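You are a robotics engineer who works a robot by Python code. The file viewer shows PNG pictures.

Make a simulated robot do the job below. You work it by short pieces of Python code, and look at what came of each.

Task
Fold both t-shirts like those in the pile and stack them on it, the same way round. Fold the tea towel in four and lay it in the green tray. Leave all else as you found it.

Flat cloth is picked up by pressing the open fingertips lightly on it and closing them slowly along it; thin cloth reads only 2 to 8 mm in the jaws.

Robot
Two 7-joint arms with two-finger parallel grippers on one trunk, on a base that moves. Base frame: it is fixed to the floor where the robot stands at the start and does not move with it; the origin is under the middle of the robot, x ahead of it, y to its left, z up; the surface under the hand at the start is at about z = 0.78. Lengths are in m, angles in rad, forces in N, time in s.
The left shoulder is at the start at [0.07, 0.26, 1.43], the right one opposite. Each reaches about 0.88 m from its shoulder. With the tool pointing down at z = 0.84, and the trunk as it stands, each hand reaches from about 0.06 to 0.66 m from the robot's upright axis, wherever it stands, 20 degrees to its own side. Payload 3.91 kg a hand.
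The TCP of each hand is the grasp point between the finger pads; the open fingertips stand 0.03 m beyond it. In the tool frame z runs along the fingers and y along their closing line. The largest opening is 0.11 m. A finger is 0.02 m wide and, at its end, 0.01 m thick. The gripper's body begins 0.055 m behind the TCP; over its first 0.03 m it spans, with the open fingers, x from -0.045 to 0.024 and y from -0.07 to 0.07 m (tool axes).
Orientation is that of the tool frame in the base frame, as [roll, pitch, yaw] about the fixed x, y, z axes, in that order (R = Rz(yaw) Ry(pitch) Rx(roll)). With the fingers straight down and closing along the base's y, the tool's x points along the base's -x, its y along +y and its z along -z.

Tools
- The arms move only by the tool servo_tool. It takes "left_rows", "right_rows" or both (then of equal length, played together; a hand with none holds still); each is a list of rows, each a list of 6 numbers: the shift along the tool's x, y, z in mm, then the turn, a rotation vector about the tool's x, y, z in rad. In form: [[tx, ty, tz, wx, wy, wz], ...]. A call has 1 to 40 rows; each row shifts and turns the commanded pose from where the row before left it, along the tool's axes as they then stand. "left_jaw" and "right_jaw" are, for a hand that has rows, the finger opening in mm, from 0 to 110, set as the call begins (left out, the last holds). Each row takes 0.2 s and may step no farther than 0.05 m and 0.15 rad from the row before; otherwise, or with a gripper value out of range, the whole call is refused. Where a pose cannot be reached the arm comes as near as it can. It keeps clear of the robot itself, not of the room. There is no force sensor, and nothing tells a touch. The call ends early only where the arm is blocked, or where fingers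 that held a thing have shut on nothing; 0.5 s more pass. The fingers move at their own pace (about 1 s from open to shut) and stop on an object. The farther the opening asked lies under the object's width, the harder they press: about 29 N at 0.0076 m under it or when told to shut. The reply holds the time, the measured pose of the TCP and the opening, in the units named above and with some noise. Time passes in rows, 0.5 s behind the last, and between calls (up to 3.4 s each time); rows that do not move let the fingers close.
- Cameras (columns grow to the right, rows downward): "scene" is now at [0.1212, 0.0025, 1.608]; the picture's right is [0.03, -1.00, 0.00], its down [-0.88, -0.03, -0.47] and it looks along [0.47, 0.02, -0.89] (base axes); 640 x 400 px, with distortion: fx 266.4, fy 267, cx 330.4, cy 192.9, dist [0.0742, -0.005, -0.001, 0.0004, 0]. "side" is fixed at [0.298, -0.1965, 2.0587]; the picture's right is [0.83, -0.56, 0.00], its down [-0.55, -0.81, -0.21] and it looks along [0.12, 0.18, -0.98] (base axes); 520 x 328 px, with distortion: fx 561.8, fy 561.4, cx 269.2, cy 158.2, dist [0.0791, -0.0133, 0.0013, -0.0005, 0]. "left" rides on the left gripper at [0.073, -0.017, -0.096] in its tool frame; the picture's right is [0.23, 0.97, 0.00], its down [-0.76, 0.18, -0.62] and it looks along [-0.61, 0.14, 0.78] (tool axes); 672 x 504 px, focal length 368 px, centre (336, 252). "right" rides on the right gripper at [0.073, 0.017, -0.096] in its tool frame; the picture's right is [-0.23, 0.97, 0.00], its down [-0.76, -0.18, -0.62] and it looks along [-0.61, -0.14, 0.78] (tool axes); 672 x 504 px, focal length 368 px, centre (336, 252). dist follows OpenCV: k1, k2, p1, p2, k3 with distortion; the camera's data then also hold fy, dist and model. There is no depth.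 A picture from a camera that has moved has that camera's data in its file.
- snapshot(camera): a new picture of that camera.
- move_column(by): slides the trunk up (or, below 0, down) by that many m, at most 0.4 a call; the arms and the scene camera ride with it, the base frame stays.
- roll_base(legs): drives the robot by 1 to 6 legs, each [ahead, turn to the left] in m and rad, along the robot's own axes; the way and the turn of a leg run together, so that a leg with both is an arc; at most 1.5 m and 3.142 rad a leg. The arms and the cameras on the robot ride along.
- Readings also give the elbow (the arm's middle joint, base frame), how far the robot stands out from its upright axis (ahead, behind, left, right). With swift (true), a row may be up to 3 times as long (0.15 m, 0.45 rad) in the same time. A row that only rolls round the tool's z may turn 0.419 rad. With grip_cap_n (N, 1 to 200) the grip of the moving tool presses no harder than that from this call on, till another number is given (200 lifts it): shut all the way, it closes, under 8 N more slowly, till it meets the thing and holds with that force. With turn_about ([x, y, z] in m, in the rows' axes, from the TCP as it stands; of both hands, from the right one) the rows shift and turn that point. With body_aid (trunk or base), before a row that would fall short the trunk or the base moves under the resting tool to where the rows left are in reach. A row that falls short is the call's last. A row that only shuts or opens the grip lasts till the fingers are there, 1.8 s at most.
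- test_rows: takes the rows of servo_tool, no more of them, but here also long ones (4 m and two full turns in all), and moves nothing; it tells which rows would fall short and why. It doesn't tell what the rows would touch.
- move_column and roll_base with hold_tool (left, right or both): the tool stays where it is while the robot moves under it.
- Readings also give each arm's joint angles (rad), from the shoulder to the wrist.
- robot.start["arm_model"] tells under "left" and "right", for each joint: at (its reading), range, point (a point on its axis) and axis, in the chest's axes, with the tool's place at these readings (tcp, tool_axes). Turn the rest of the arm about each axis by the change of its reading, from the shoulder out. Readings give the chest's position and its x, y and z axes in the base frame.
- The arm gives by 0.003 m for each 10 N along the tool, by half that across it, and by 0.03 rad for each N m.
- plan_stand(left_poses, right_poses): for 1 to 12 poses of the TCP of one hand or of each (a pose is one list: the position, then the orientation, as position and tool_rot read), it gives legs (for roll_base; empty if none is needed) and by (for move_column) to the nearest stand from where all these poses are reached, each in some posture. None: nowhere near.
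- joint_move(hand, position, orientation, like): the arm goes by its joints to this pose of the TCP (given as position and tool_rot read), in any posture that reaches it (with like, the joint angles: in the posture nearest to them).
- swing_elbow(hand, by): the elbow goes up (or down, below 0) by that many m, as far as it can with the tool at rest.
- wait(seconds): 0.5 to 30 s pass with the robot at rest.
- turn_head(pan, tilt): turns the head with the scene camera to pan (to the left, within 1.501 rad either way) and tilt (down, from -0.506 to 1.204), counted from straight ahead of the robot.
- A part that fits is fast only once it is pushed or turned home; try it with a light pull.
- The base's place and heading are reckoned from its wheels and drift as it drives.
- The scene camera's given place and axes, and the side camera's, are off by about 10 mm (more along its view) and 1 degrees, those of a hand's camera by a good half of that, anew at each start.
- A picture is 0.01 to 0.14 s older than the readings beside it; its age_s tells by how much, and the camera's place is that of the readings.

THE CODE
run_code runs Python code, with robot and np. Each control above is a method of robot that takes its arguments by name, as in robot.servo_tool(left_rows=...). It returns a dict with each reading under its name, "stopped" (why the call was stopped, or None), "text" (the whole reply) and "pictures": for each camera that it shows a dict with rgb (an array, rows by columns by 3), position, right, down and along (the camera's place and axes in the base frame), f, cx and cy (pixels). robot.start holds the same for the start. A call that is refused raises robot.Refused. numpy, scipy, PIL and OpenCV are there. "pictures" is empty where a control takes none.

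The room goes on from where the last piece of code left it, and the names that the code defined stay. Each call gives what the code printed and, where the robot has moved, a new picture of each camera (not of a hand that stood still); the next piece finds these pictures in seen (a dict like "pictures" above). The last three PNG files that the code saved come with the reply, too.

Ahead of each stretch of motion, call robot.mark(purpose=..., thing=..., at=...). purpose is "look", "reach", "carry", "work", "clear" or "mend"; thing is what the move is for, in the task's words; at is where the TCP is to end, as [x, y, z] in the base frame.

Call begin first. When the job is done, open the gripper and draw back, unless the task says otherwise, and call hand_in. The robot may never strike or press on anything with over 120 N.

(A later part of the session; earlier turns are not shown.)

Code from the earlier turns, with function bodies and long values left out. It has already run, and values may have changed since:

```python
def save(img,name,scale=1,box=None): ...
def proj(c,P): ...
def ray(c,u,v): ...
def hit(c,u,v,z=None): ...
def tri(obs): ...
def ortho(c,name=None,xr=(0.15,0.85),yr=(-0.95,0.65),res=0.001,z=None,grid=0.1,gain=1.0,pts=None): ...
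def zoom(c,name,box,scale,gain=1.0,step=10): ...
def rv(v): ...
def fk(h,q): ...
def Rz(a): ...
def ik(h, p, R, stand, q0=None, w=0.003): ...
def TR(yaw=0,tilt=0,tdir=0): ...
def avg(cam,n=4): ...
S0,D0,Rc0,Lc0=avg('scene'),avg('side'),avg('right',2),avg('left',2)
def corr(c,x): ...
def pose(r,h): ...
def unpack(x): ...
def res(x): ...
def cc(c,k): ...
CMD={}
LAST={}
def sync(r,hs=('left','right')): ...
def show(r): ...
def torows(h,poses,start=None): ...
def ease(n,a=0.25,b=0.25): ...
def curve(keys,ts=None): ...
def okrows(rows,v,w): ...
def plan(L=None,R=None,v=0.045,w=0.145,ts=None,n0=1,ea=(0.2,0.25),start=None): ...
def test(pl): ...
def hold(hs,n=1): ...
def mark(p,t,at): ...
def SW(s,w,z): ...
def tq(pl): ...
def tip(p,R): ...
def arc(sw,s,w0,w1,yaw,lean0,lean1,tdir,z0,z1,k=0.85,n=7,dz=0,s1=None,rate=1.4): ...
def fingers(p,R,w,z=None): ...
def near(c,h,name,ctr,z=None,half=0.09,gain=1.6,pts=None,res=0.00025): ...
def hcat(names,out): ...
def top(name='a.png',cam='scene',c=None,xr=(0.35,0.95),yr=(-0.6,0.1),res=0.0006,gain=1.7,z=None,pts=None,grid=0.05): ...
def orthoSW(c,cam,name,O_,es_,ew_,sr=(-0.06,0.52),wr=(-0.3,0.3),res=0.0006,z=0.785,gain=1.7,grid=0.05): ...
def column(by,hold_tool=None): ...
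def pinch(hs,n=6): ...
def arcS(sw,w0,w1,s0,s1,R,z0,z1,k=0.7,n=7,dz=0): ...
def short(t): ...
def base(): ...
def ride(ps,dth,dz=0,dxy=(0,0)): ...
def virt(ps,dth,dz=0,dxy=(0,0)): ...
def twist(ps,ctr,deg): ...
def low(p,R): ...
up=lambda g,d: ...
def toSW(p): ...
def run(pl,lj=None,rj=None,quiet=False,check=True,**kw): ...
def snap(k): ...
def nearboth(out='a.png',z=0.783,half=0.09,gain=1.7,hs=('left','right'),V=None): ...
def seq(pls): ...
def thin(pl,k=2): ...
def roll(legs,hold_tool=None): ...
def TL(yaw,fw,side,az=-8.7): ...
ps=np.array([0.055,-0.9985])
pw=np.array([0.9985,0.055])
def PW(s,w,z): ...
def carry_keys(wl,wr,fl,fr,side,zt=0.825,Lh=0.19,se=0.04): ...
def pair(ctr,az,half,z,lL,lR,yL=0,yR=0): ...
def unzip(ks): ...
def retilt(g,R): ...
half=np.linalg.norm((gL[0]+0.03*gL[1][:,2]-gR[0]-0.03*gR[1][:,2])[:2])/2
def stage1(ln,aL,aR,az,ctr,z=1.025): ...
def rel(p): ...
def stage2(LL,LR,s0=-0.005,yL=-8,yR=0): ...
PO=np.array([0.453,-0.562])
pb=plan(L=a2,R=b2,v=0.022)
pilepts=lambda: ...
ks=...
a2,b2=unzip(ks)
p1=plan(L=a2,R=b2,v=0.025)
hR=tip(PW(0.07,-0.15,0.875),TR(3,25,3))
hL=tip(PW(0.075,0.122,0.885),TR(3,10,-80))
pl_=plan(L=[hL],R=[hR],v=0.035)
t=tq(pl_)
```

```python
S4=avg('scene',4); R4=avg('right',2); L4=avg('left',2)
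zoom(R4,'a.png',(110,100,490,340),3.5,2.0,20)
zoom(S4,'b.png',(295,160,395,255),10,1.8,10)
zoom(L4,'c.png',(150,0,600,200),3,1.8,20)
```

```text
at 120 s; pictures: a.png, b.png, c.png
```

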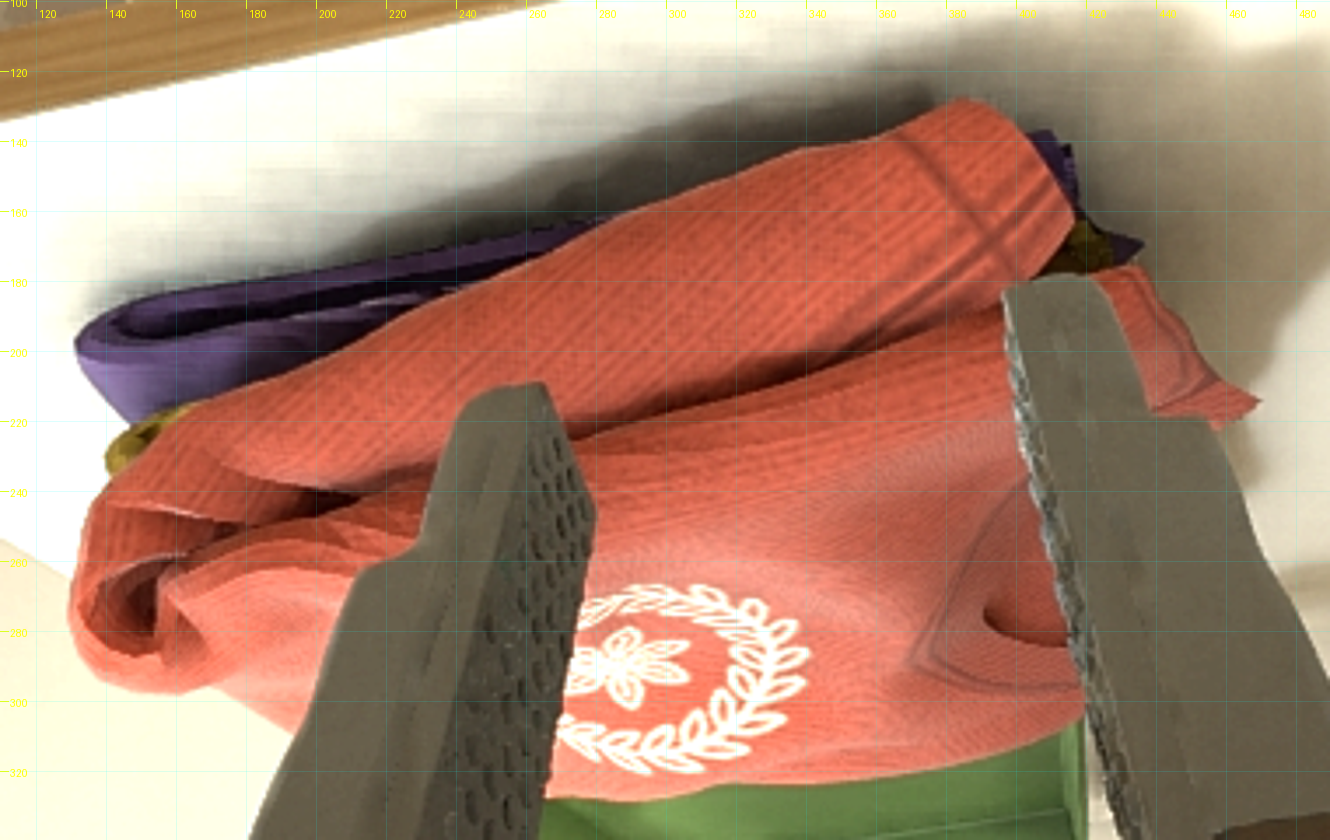

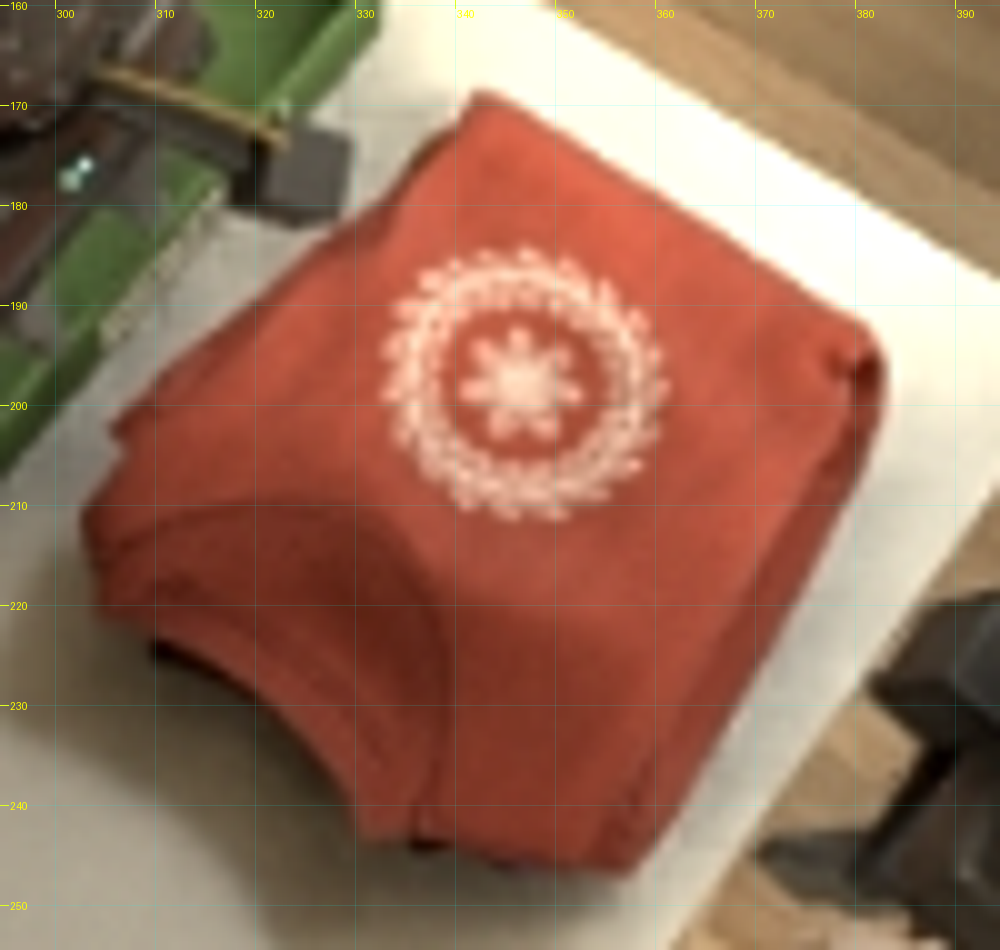

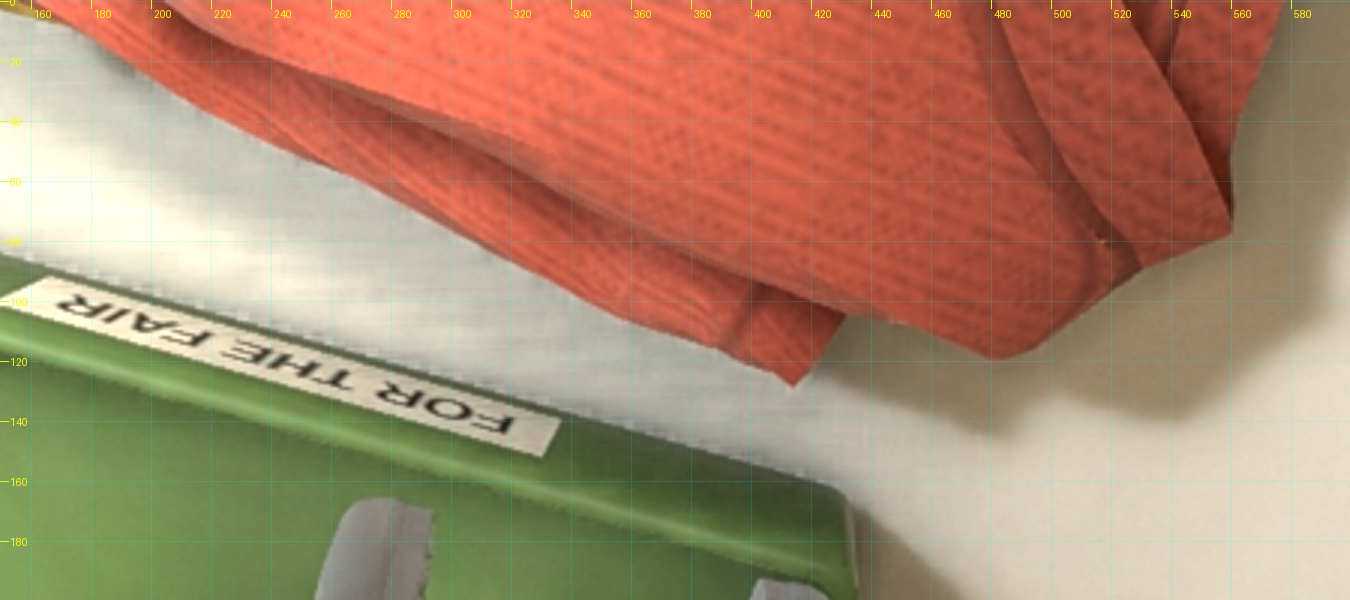

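```python
s4=cc(S4,'scene'); r4=cc(R4,'right'); l4=cc(L4,'left')
def toPW(p): d=np.array(p[:2])-PO; return np.round([d@ps,d@pw,p[2]],3)
for nm,o in (('hem near',[(s4,357,246.5),(r4,388,129)]),('hem far',[(s4,305.5,202.7),(l4,414,128)]),('collar near',[(s4,330.3,243),(r4,470,214)]),('collar far',[(s4,304.5,220.5),(l4,560,77)]),('print',[(s4,346.5,198),(r4,289,290)]),('shoulder near',[(s4,346,246),(r4,435,175)]),('shoulder far',[(s4,302.7,211),(l4,485,119)]),('fold near',[(s4,381,196),(r4,148,270)])):
    p,e=tri(o); print(nm,toPW(p),np.round(e,4))
print('purple',toPW(hit(r4,131,198,0.79)),toPW(hit(r4,436,169,0.792)),toPW(hit(r4,410,137,0.785)))
print('tray',toPW(hit(l4,425,162,0.781)),toPW(hit(l4,150,85,0.781)),toPW(hit(l4,420,190,0.82)))
```

```text
hem near [ 0.04  -0.109  0.797] [0.0006 0.0006]
hem far [0.054 0.103 0.831] [0.0015 0.0015]
collar near [-0.007 -0.04   0.824] [0.0002 0.0002]
collar far [0.004 0.068 0.828] [0.001 0.001]
print [0.14  0.001 0.841] [0.0014 0.0014]
shoulder near [ 0.016 -0.083  0.816] [0.0009 0.0009]
shoulder far [0.026 0.091 0.831] [0.0007 0.0007]
fold near [ 0.206 -0.086  0.848] [0.0026 0.0026]
purple [ 0.222 -0.09   0.79 ] [ 0.01  -0.055  0.792] [ 0.026 -0.085  0.785]
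tray [0.035 0.139 0.781] [0.216 0.141 0.781] [0.038 0.139 0.82 ]
at 120 s; pictures: none, as the robot has not moved
```

```python
RRp=TR(3,32,3); RLp=TR(3,6,-80)
kR=[tip(PW(0.072,-0.14,0.80),RRp),tip(PW(0.072,-0.122,0.792),RRp),tip(PW(0.072,-0.107,0.802),RRp),tip(PW(0.072,-0.096,0.82),RRp),tip(PW(0.072,-0.08,0.826),RRp)]
kL=[tip(PW(0.085,0.122,0.845),RLp),tip(PW(0.085,0.121,0.826),RLp),tip(PW(0.085,0.113,0.823),RLp),tip(PW(0.085,0.101,0.823),RLp),tip(PW(0.085,0.089,0.825),RLp)]
pl_=plan(L=kL,R=kR,v=0.02,ts=[0,0.4,0.55,0.7,0.85,1]); print(len(pl_['left']))
mark('work','red t-shirt',kR[-1][0])
r=run(pl_)
top('a.png',c=avg('scene',3),xr=(0.28,0.72),yr=(-0.9,-0.4),res=0.0005,z=0.835,gain=1.7,pts=pilepts())
```

```text
14
t 123.2 stopped None base [0.1976, -0.2493, -0.931] chest z 1.4291
  left [ 0.5448 -0.6389  0.8547] w 0.0398 err [-1.2 -0.  -0.1] [-0.004 -0.003 -0.002] elbow [0.491, -0.316, 1.088] q [ 0.35 -0.13 -0.42  1.15 -0.18 -1.42  1.59]
  right [ 0.3609 -0.64    0.8514] w 0.0496 err [-0.3 -0.9 -0. ] [ 0.001  0.001 -0.003] elbow [-0.025, -0.595, 1.077] q [ 0.13  0.38 -0.66  1.64 -0.71 -0.76  0.48]
at 123 s; pictures: scene, right, left, side, a.png
```

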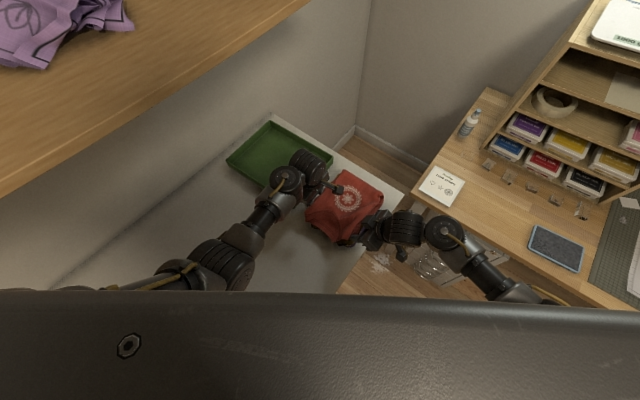

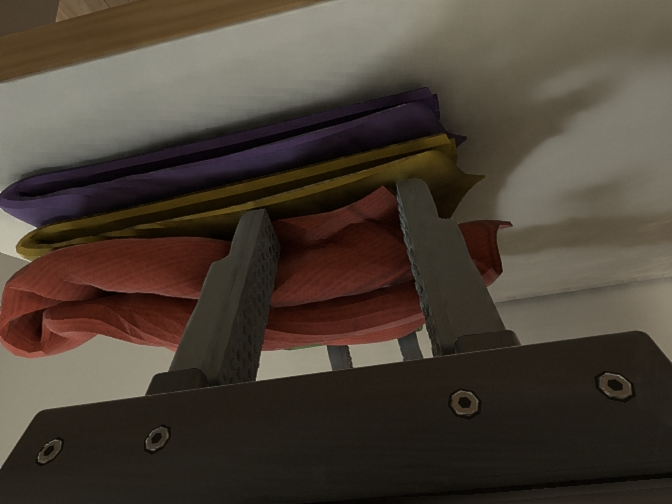

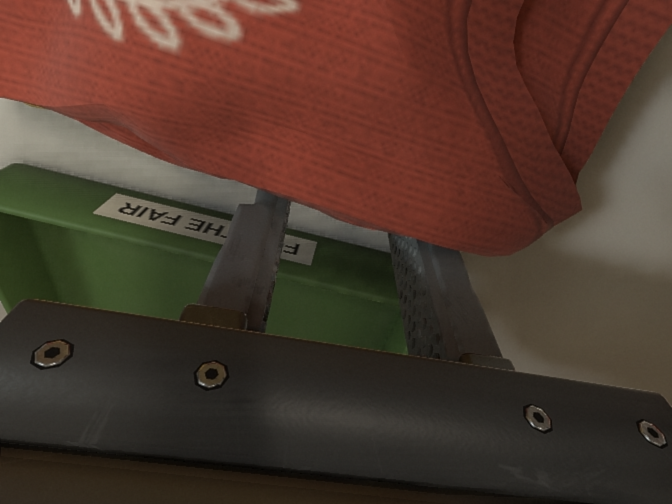

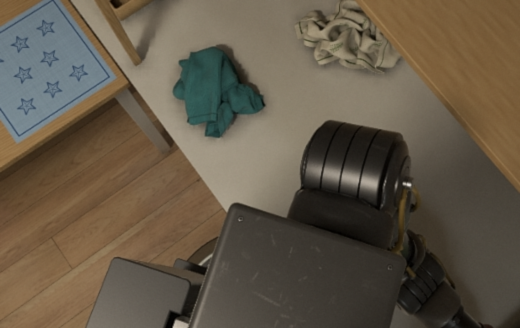

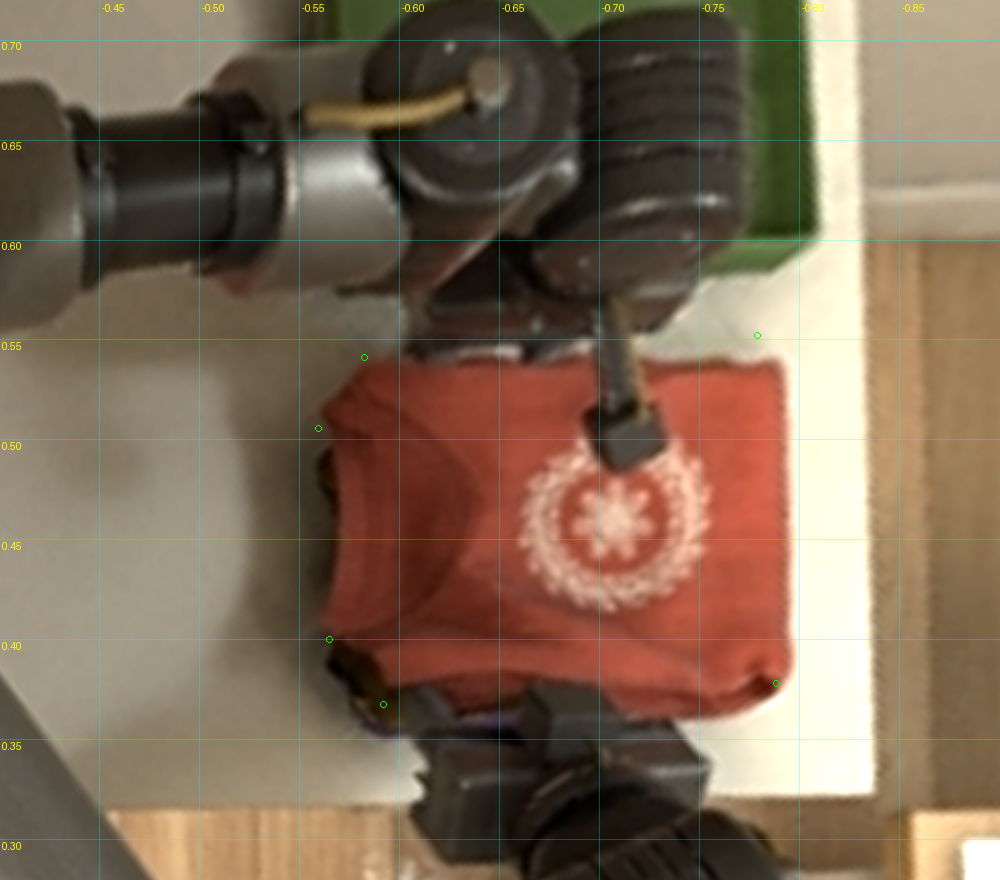

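```python
kR=[tip(PW(0.072,-0.105,0.828),RRp),tip(PW(0.06,-0.135,0.87),RRp),tip(PW(0.02,-0.13,0.92),TR(-10,32,-25))]
kL=[tip(PW(0.085,0.112,0.828),RLp),tip(PW(0.08,0.12,0.87),TR(-5,14,-75)),tip(PW(0.04,0.14,0.92),TR(-25,25,-60))]
pl_=plan(L=kL,R=kR,v=0.03)
mark('clear','red t-shirt',kR[-1][0])
r=run(pl_)
top('a.png',c=avg('scene',3),xr=(0.28,0.72),yr=(-0.9,-0.4),res=0.0005,z=0.835,gain=1.7,pts=pilepts())
D5=avg('side',8)
ortho(cc(D5,'side'),'b.png',xr=(0.31,0.56),yr=(0.1,0.40),res=0.00025,z=0.81,gain=2.8,grid=0.05)
zoom(Lc0,'c.png',(90,0,560,190),3,3.0,0)
```

```text
t 125.7 stopped None base [0.1976, -0.2494, -0.931] chest z 1.4288
  left [ 0.5883 -0.5838  0.947 ] w 0.0398 err [-0.4 -0.5 -0.2] [ 0.001 -0.001 -0.003] elbow [0.536, -0.214, 1.065] q [ 0.2   0.13 -0.47  1.76 -0.46 -1.46  1.44]
  right [ 0.309  -0.5825  0.9449] w 0.0496 err [-0.9 -0.1 -0.5] [ 0.001 -0.004  0.004] elbow [-0.091, -0.557, 1.081] q [-0.05  0.48 -0.96  2.17  0.21 -1.25  0.1 ]
at 126 s; pictures: scene, right, left, side, a.png, b.png, c.png
```

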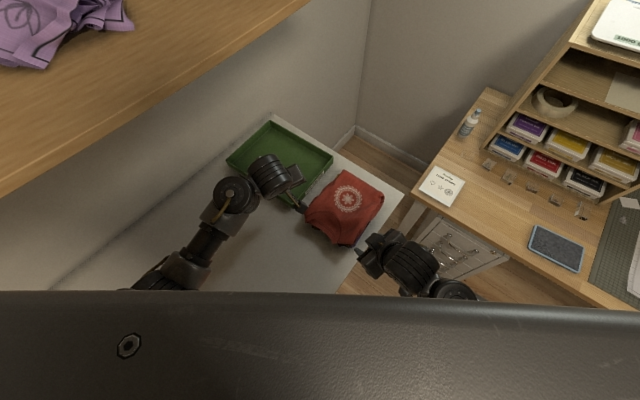

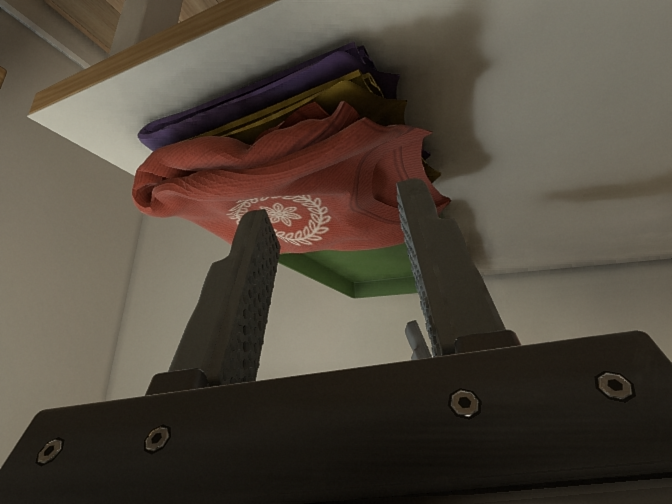

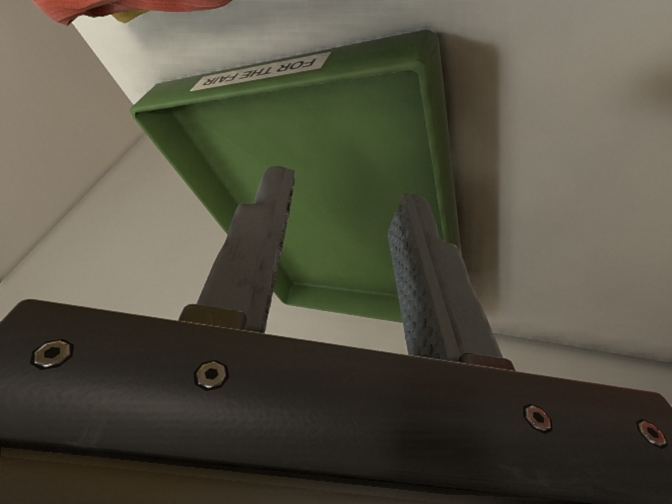

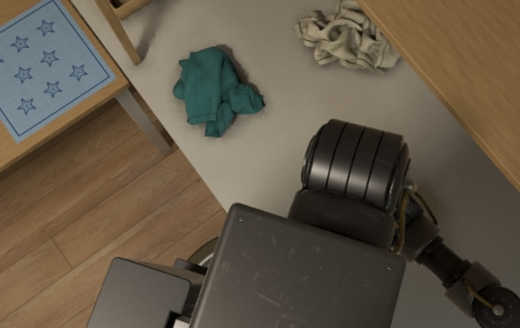

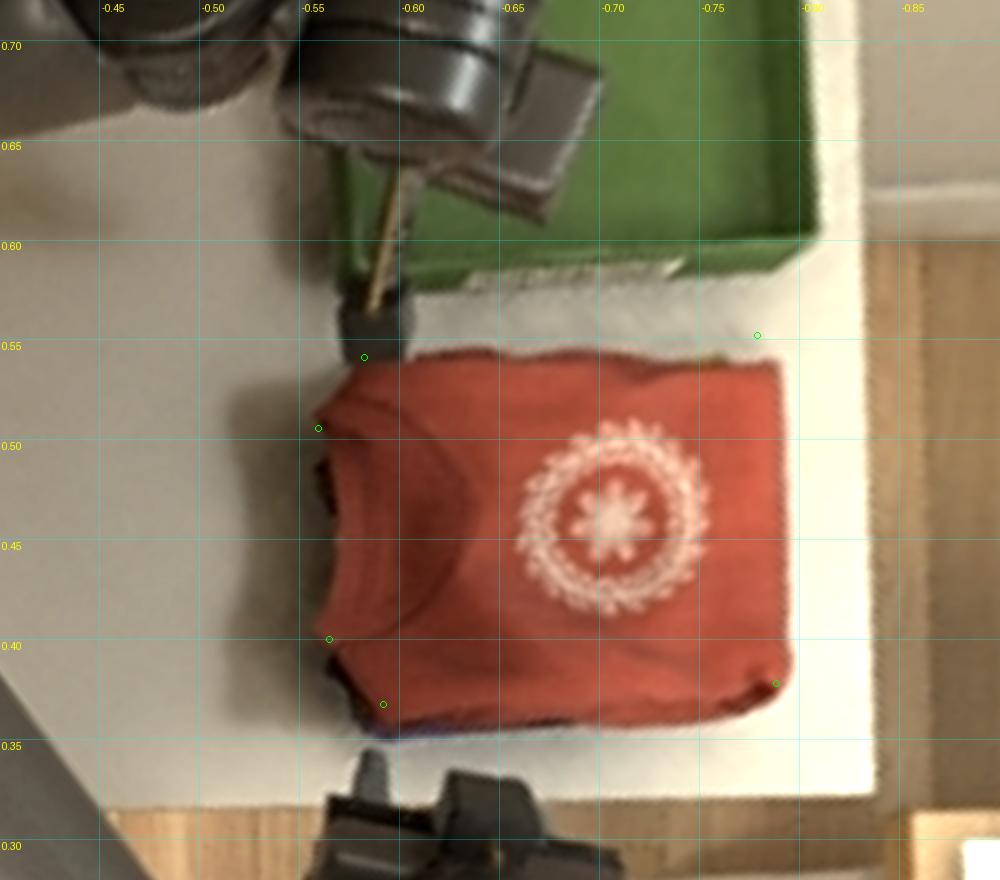

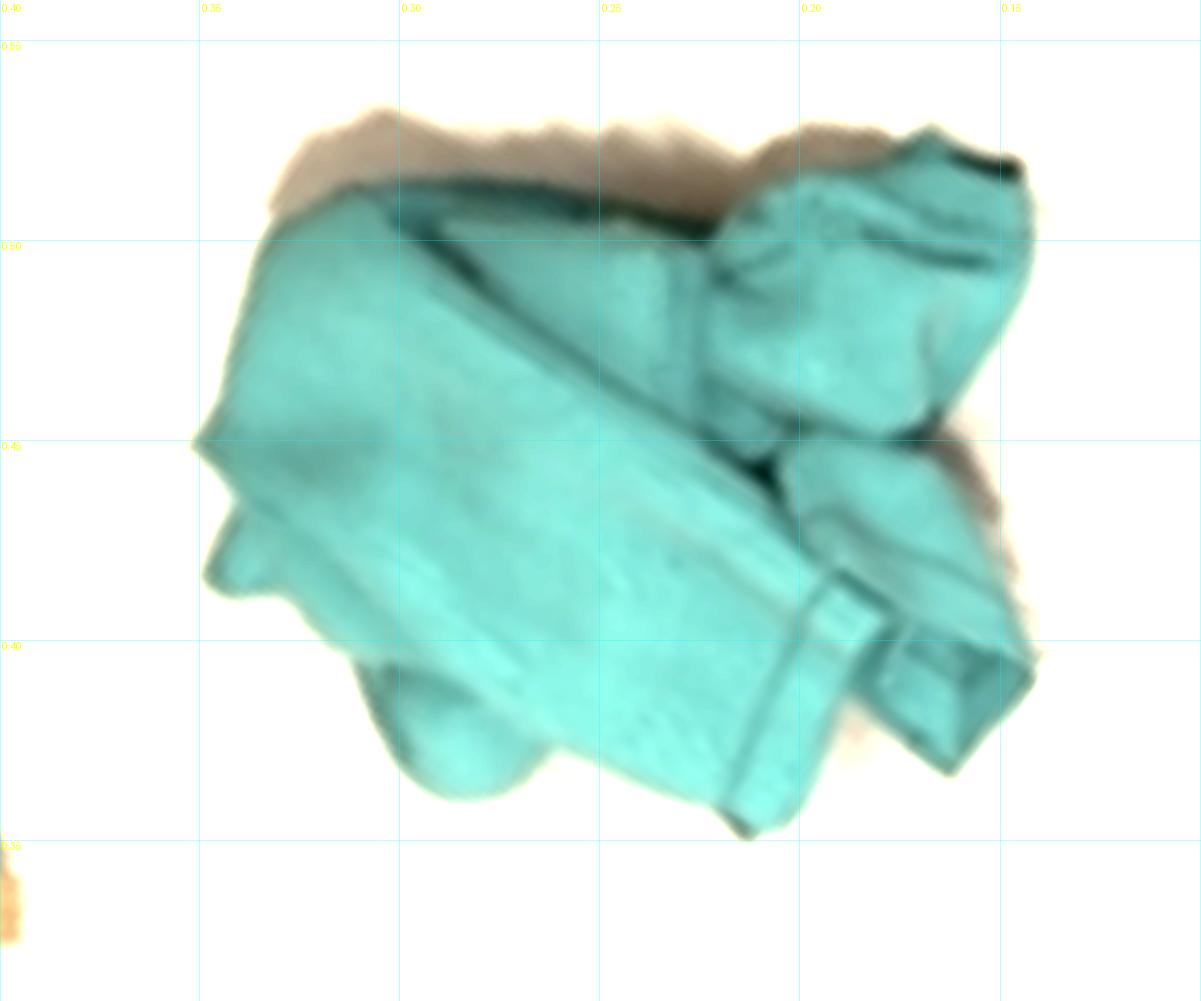

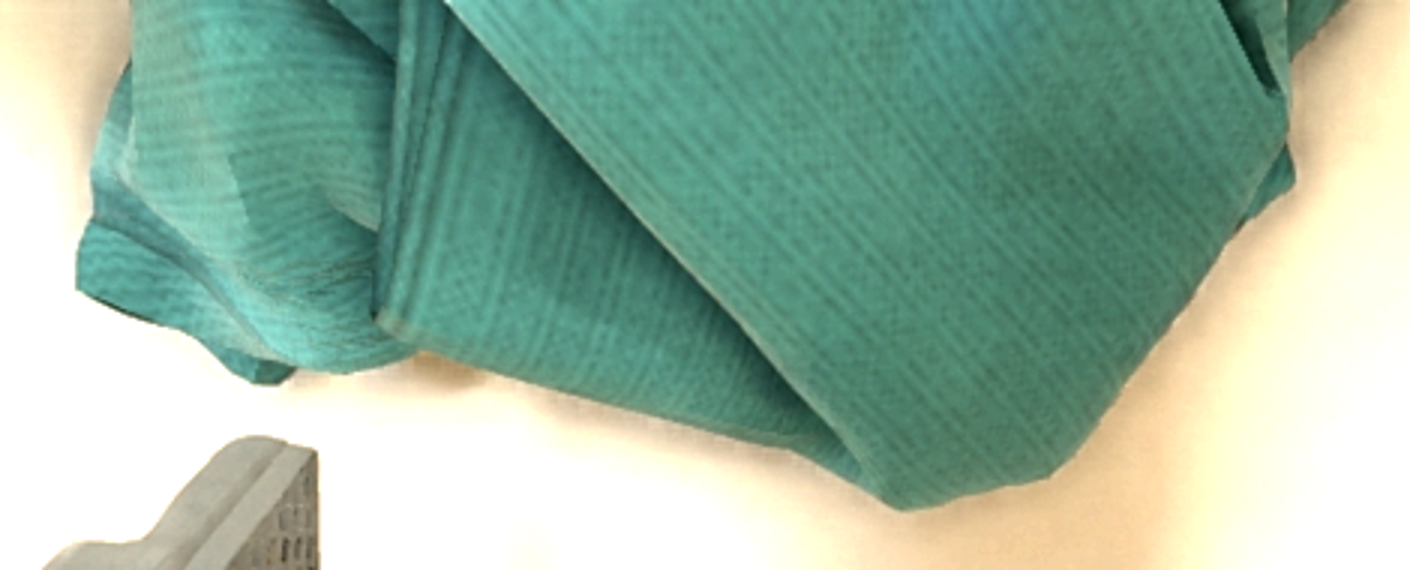

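```python
PILE_REF=dict(S=seen['scene'],base=base().copy())
mark('reach','teal t-shirt',(0.40,0.19,0.85))
r=roll([[-0.17,0.0],[-0.08,1.27]])
```

```text
t 130.4 stopped None base [0.0245, -0.0957, 0.374] chest z 1.4288
  left [0.4454 0.193  0.9463] w 0.0398 err [0. 0. 0.] [0. 0. 0.] elbow [0.075, 0.24, 1.064] q [ 0.2   0.13 -0.47  1.76 -0.46 -1.46  1.44]
  right [ 0.3711 -0.0755  0.9453] w 0.0496 err [0. 0. 0.] [0. 0. 0.] elbow [0.24, -0.455, 1.081] q [-0.04  0.48 -0.96  2.17  0.22 -1.25  0.1 ]
at 130 s; pictures: scene, right, left, side
```

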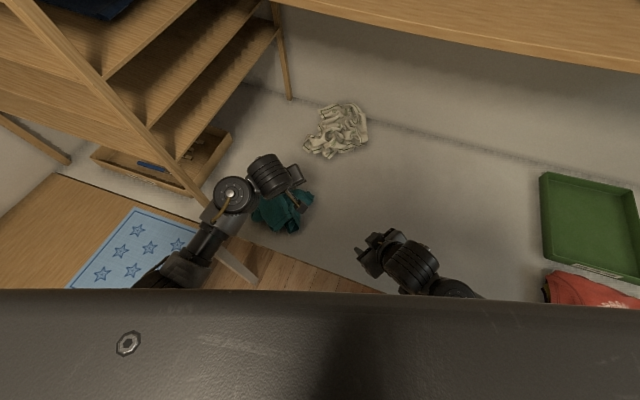

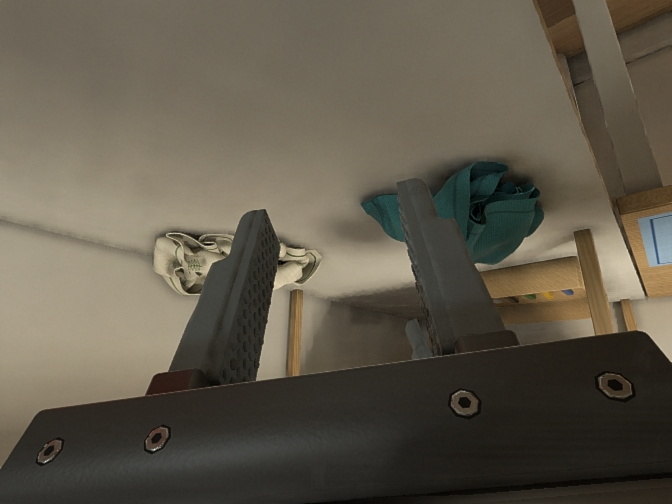

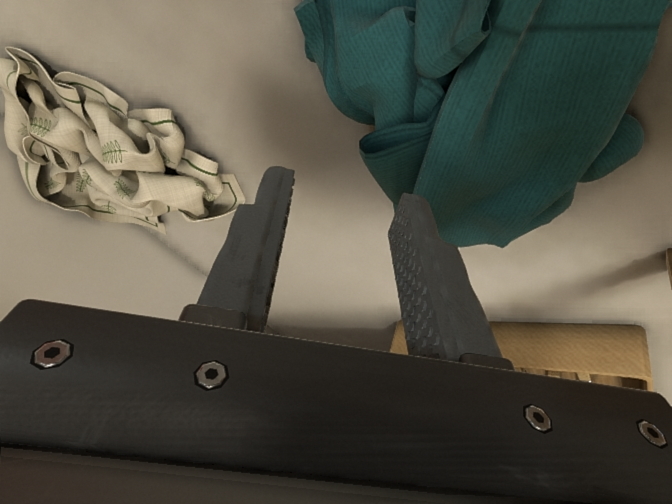

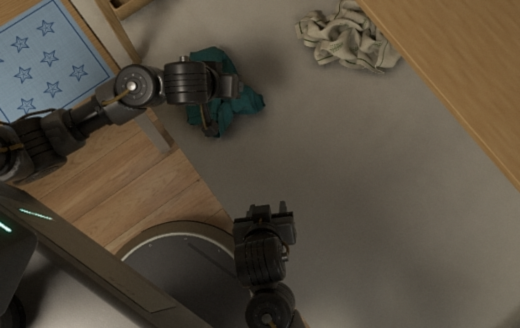

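```python
L5=avg('left',3); R5=avg('right',4); S5=avg('scene',4)
def gam(c,g=0.6,k=1.3):
    c=dict(c); c['rgb']=np.clip(255*k*(c['rgb']/255.)**g,0,255).astype(np.uint8); return c
zoom(gam(L5,0.8,1.8),'a.png',(280,0,672,260),3.5,1,20)
zoom(gam(R5,0.8,2.2),'b.png',(350,145,560,280),7,1,10)
ortho(cc(S5,'scene'),'t1.png',xr=(0.25,1.0),yr=(-0.1,0.55),gain=1.5); ortho(cc(S0,'scene'),'t2.png',xr=(0.25,1.0),yr=(-0.1,0.55),gain=1.5); hcat(['t1.png','t2.png'],'c.png')
```

```text
at 130 s; pictures: a.png, b.png, c.png
```

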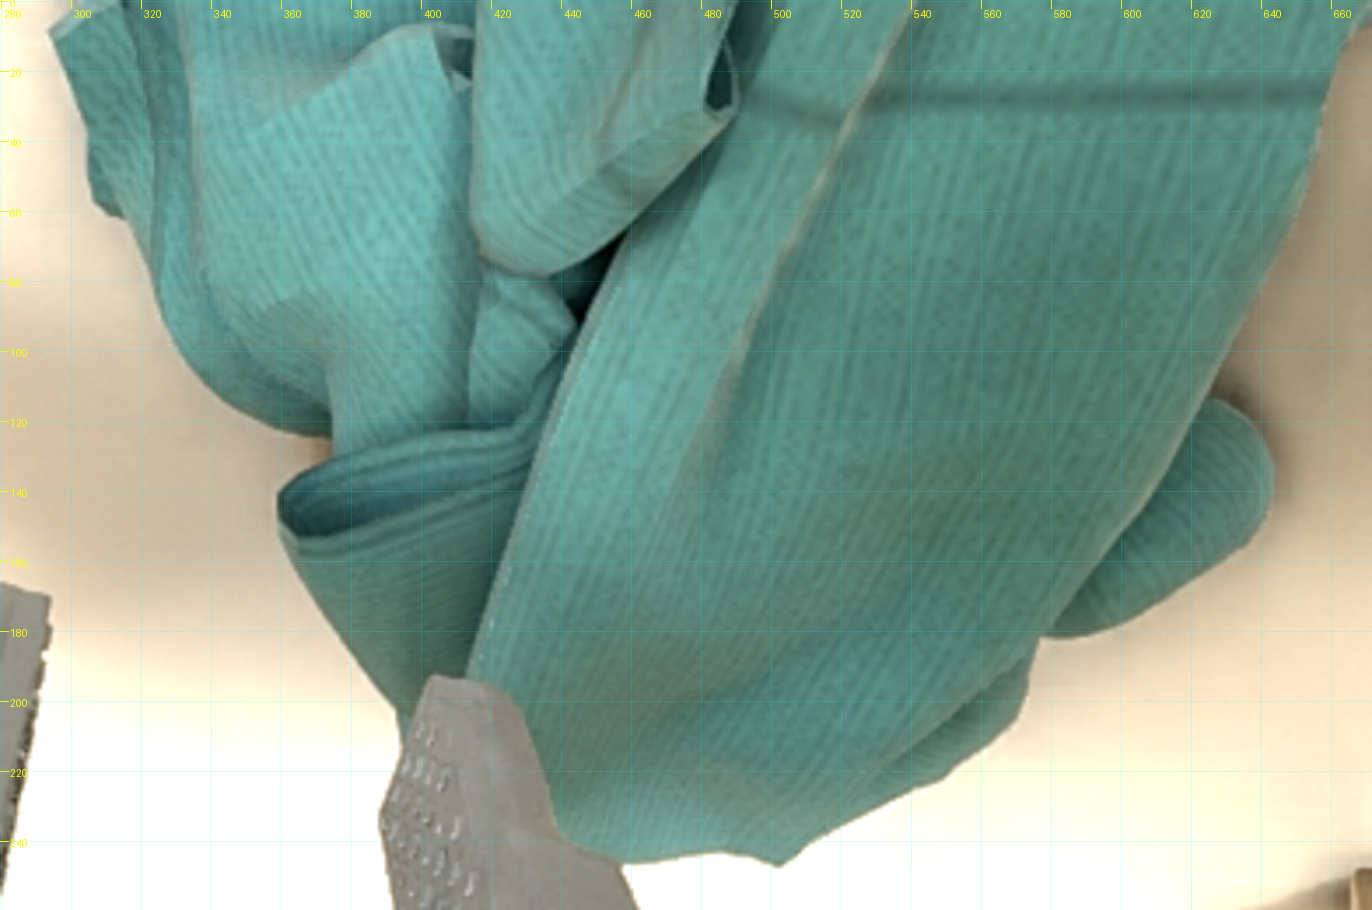

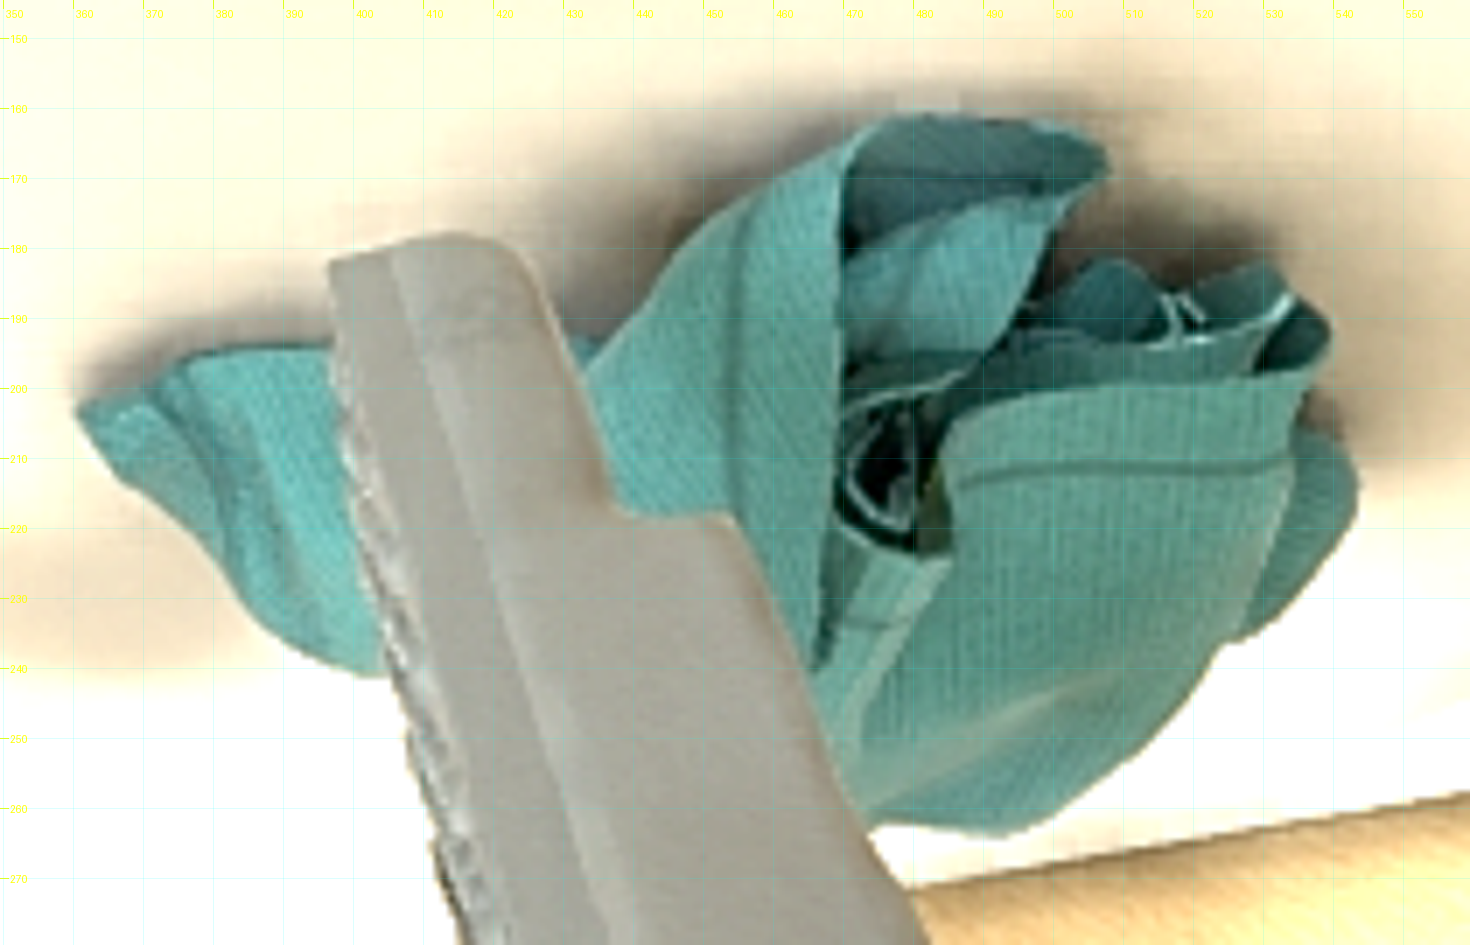

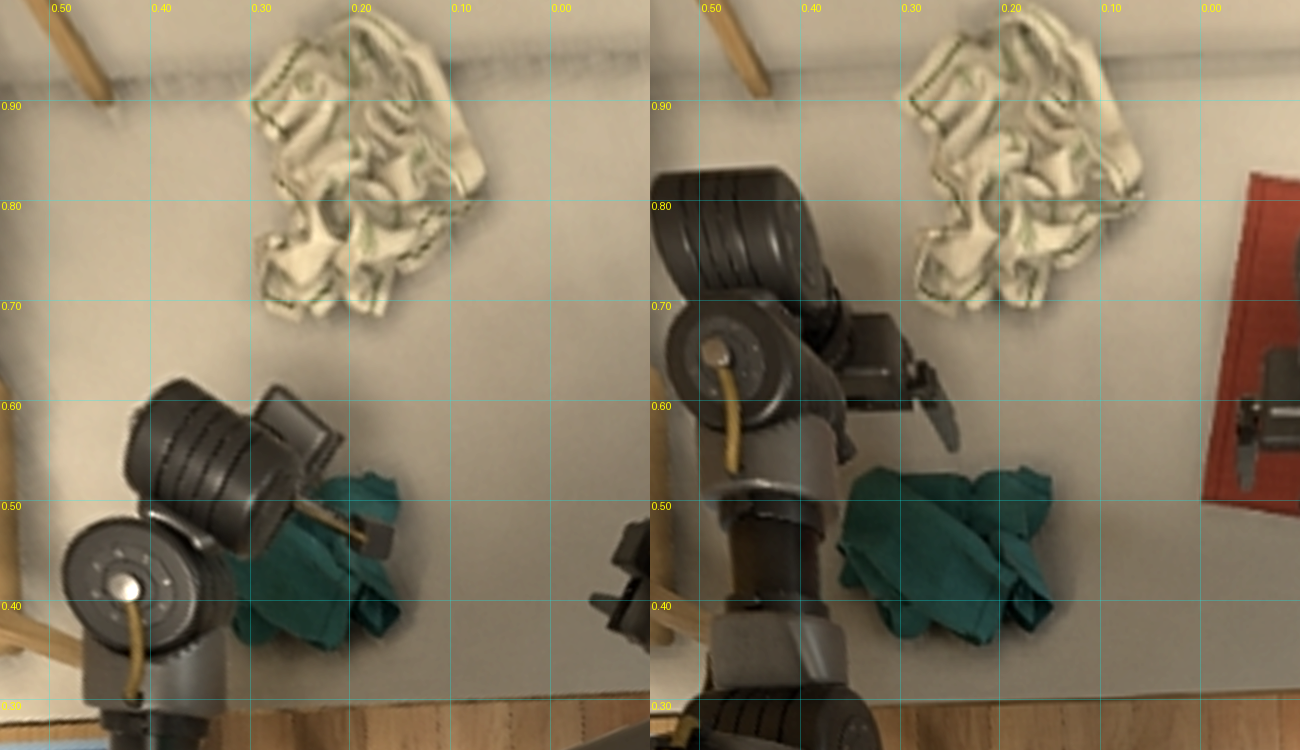

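```python
hR=tip((0.44,0.13,0.895),TR(60,12,60)); hL=tip((0.53,0.275,0.915),TR(-50,10,-50))
pl_=plan(L=[hL],R=[hR],v=0.04); t=tq(pl_); print(len(pl_['left']),short(t))
if t.startswith('every'):
    mark('reach','teal t-shirt',hR[0])
    r=run(pl_,lj=70,rj=70)
    L6=avg('left',3); R6=avg('right',3)
    zoom(gam(L6,0.8,1.8),'a.png',(0,0,672,360),2.2,1,20)
    zoom(gam(R6,0.8,2.0),'b.png',(0,0,672,360),2.2,1,20)
```

```text
16 every row is in reach
t 135.1 stopped None base [0.0245, -0.0957, 0.374] chest z 1.4289
  left [0.5264 0.2796 0.9454] w 0.0699 err [-0.3  0.6  0.9] [-0.004 -0.001  0.005] elbow [0.238, 0.258, 1.152] q [ 0.67 -0.03  0.13  0.92 -1.2  -1.5  -0.12]
  right [0.4363 0.1247 0.9245] w 0.0697 err [-0.6  0.1  0.2] [ 0.001 -0.001  0.001] elbow [0.326, -0.169, 1.108] q [ 0.46 -0.17 -0.59  1.25 -1.16 -1.43  1.1 ]
at 135 s; pictures: scene, right, left, side, a.png, b.png
```

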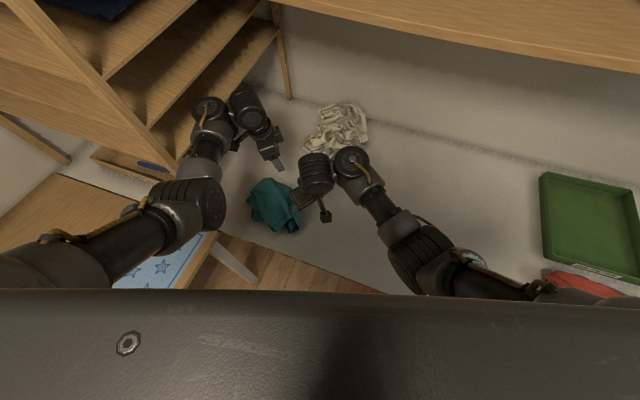

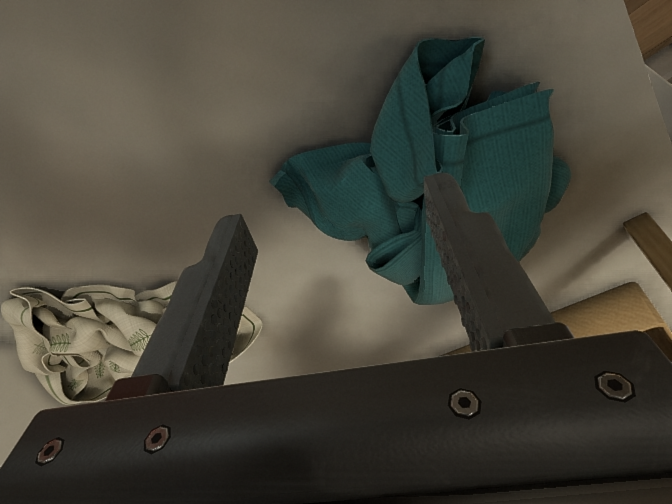

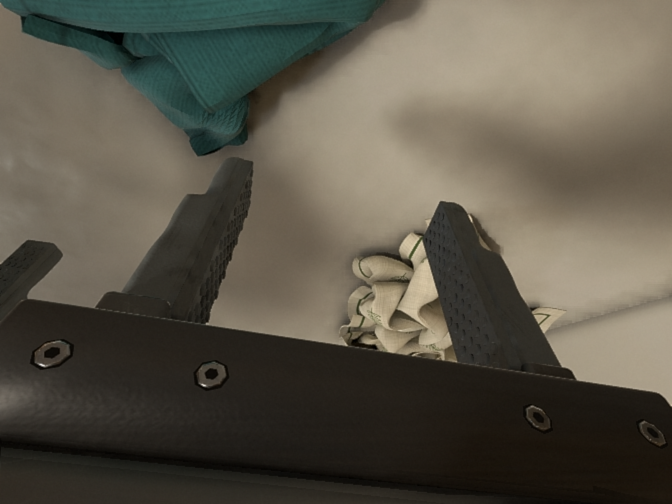

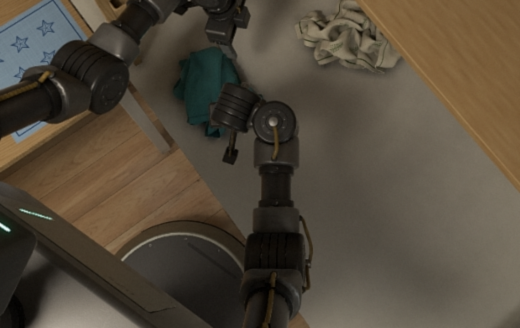

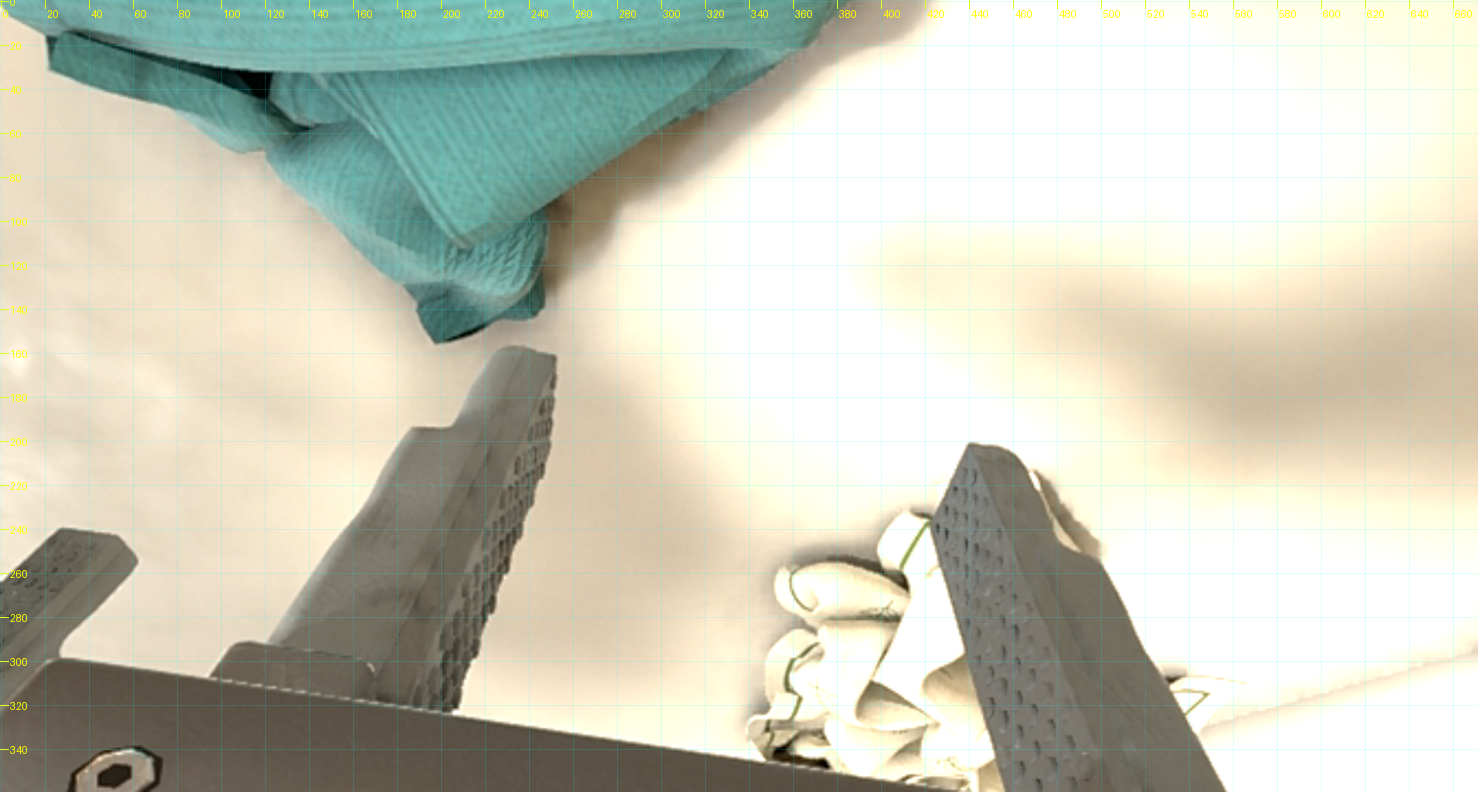

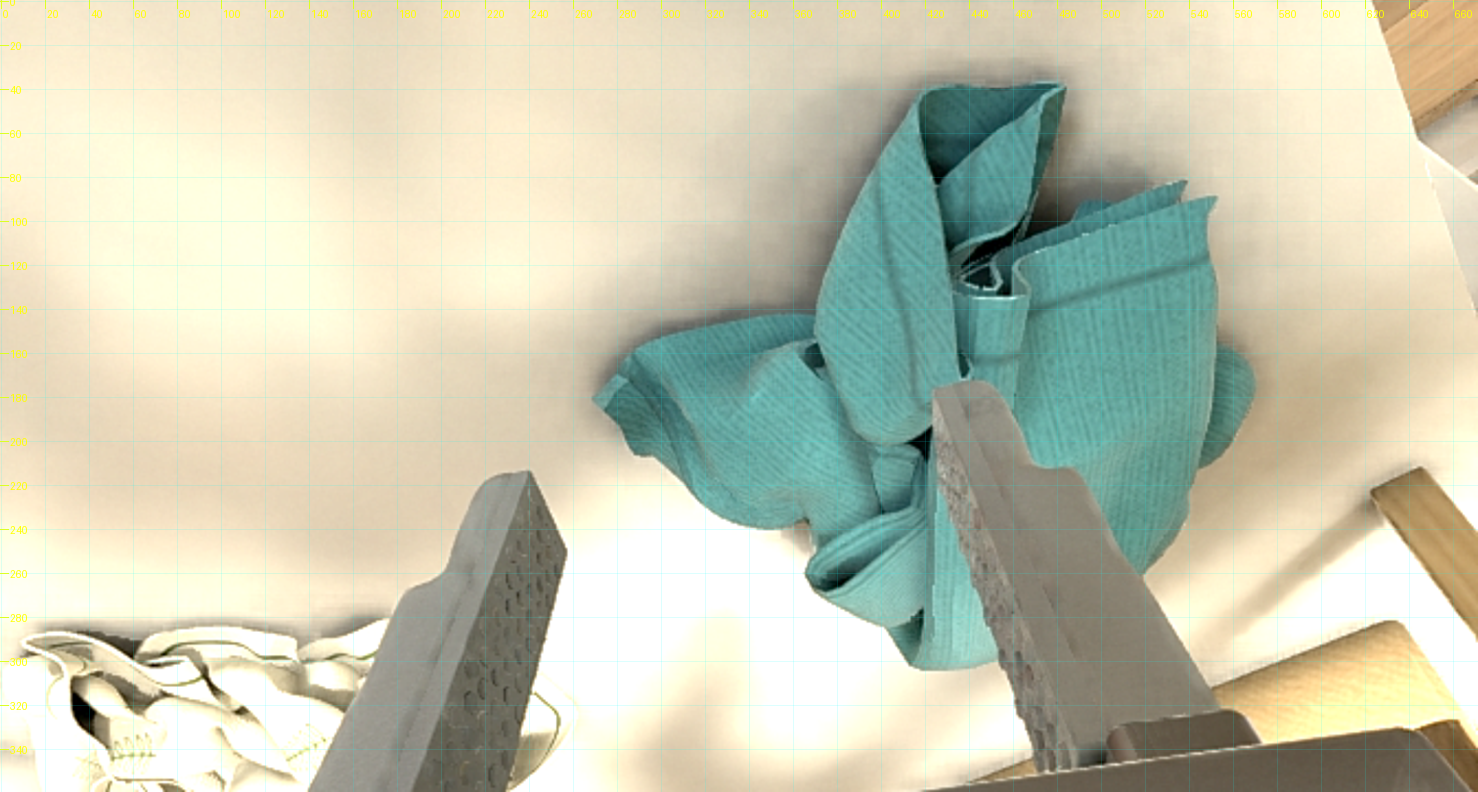

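```python
def joints(h,r=None):
    r=r or LAST; q=r[h+'_joint angles']; B=np.array(r['chest axes']).T
    return fk(h,q)[2]@B.T+np.array(r['chest position'])
print(joints('left'))
s5=cc(avg('scene',2),'scene'); r6=cc(R6,'right')
print('rack front leg',hit(r6,627,225,0.781),hit(r6,645,212,0.781),hit(cc(S5,'scene'),211,205,0.781))
zoom(gam(R6,0.8,2.0),'a.png',(400,25,580,205),7,1,10)
zoom(gam(R6,0.8,2.0),'b.png',(260,125,440,305),7,1,10)
```

```text
[[ 0.0195  0.1042  1.429 ]
 [-0.0069  0.1716  1.429 ]
 [ 0.06    0.194   1.34  ]
 [ 0.2373  0.2587  1.1515]
 [ 0.4476  0.3579  1.1243]
 [ 0.5043  0.3058  1.132 ]
 [ 0.5105  0.2983  1.0779]]
rack front leg [0.335  0.4133 0.781 ] [0.3198 0.4056 0.781 ] [0.3496 0.4568 0.781 ]
at 135 s; pictures: a.png, b.png
```

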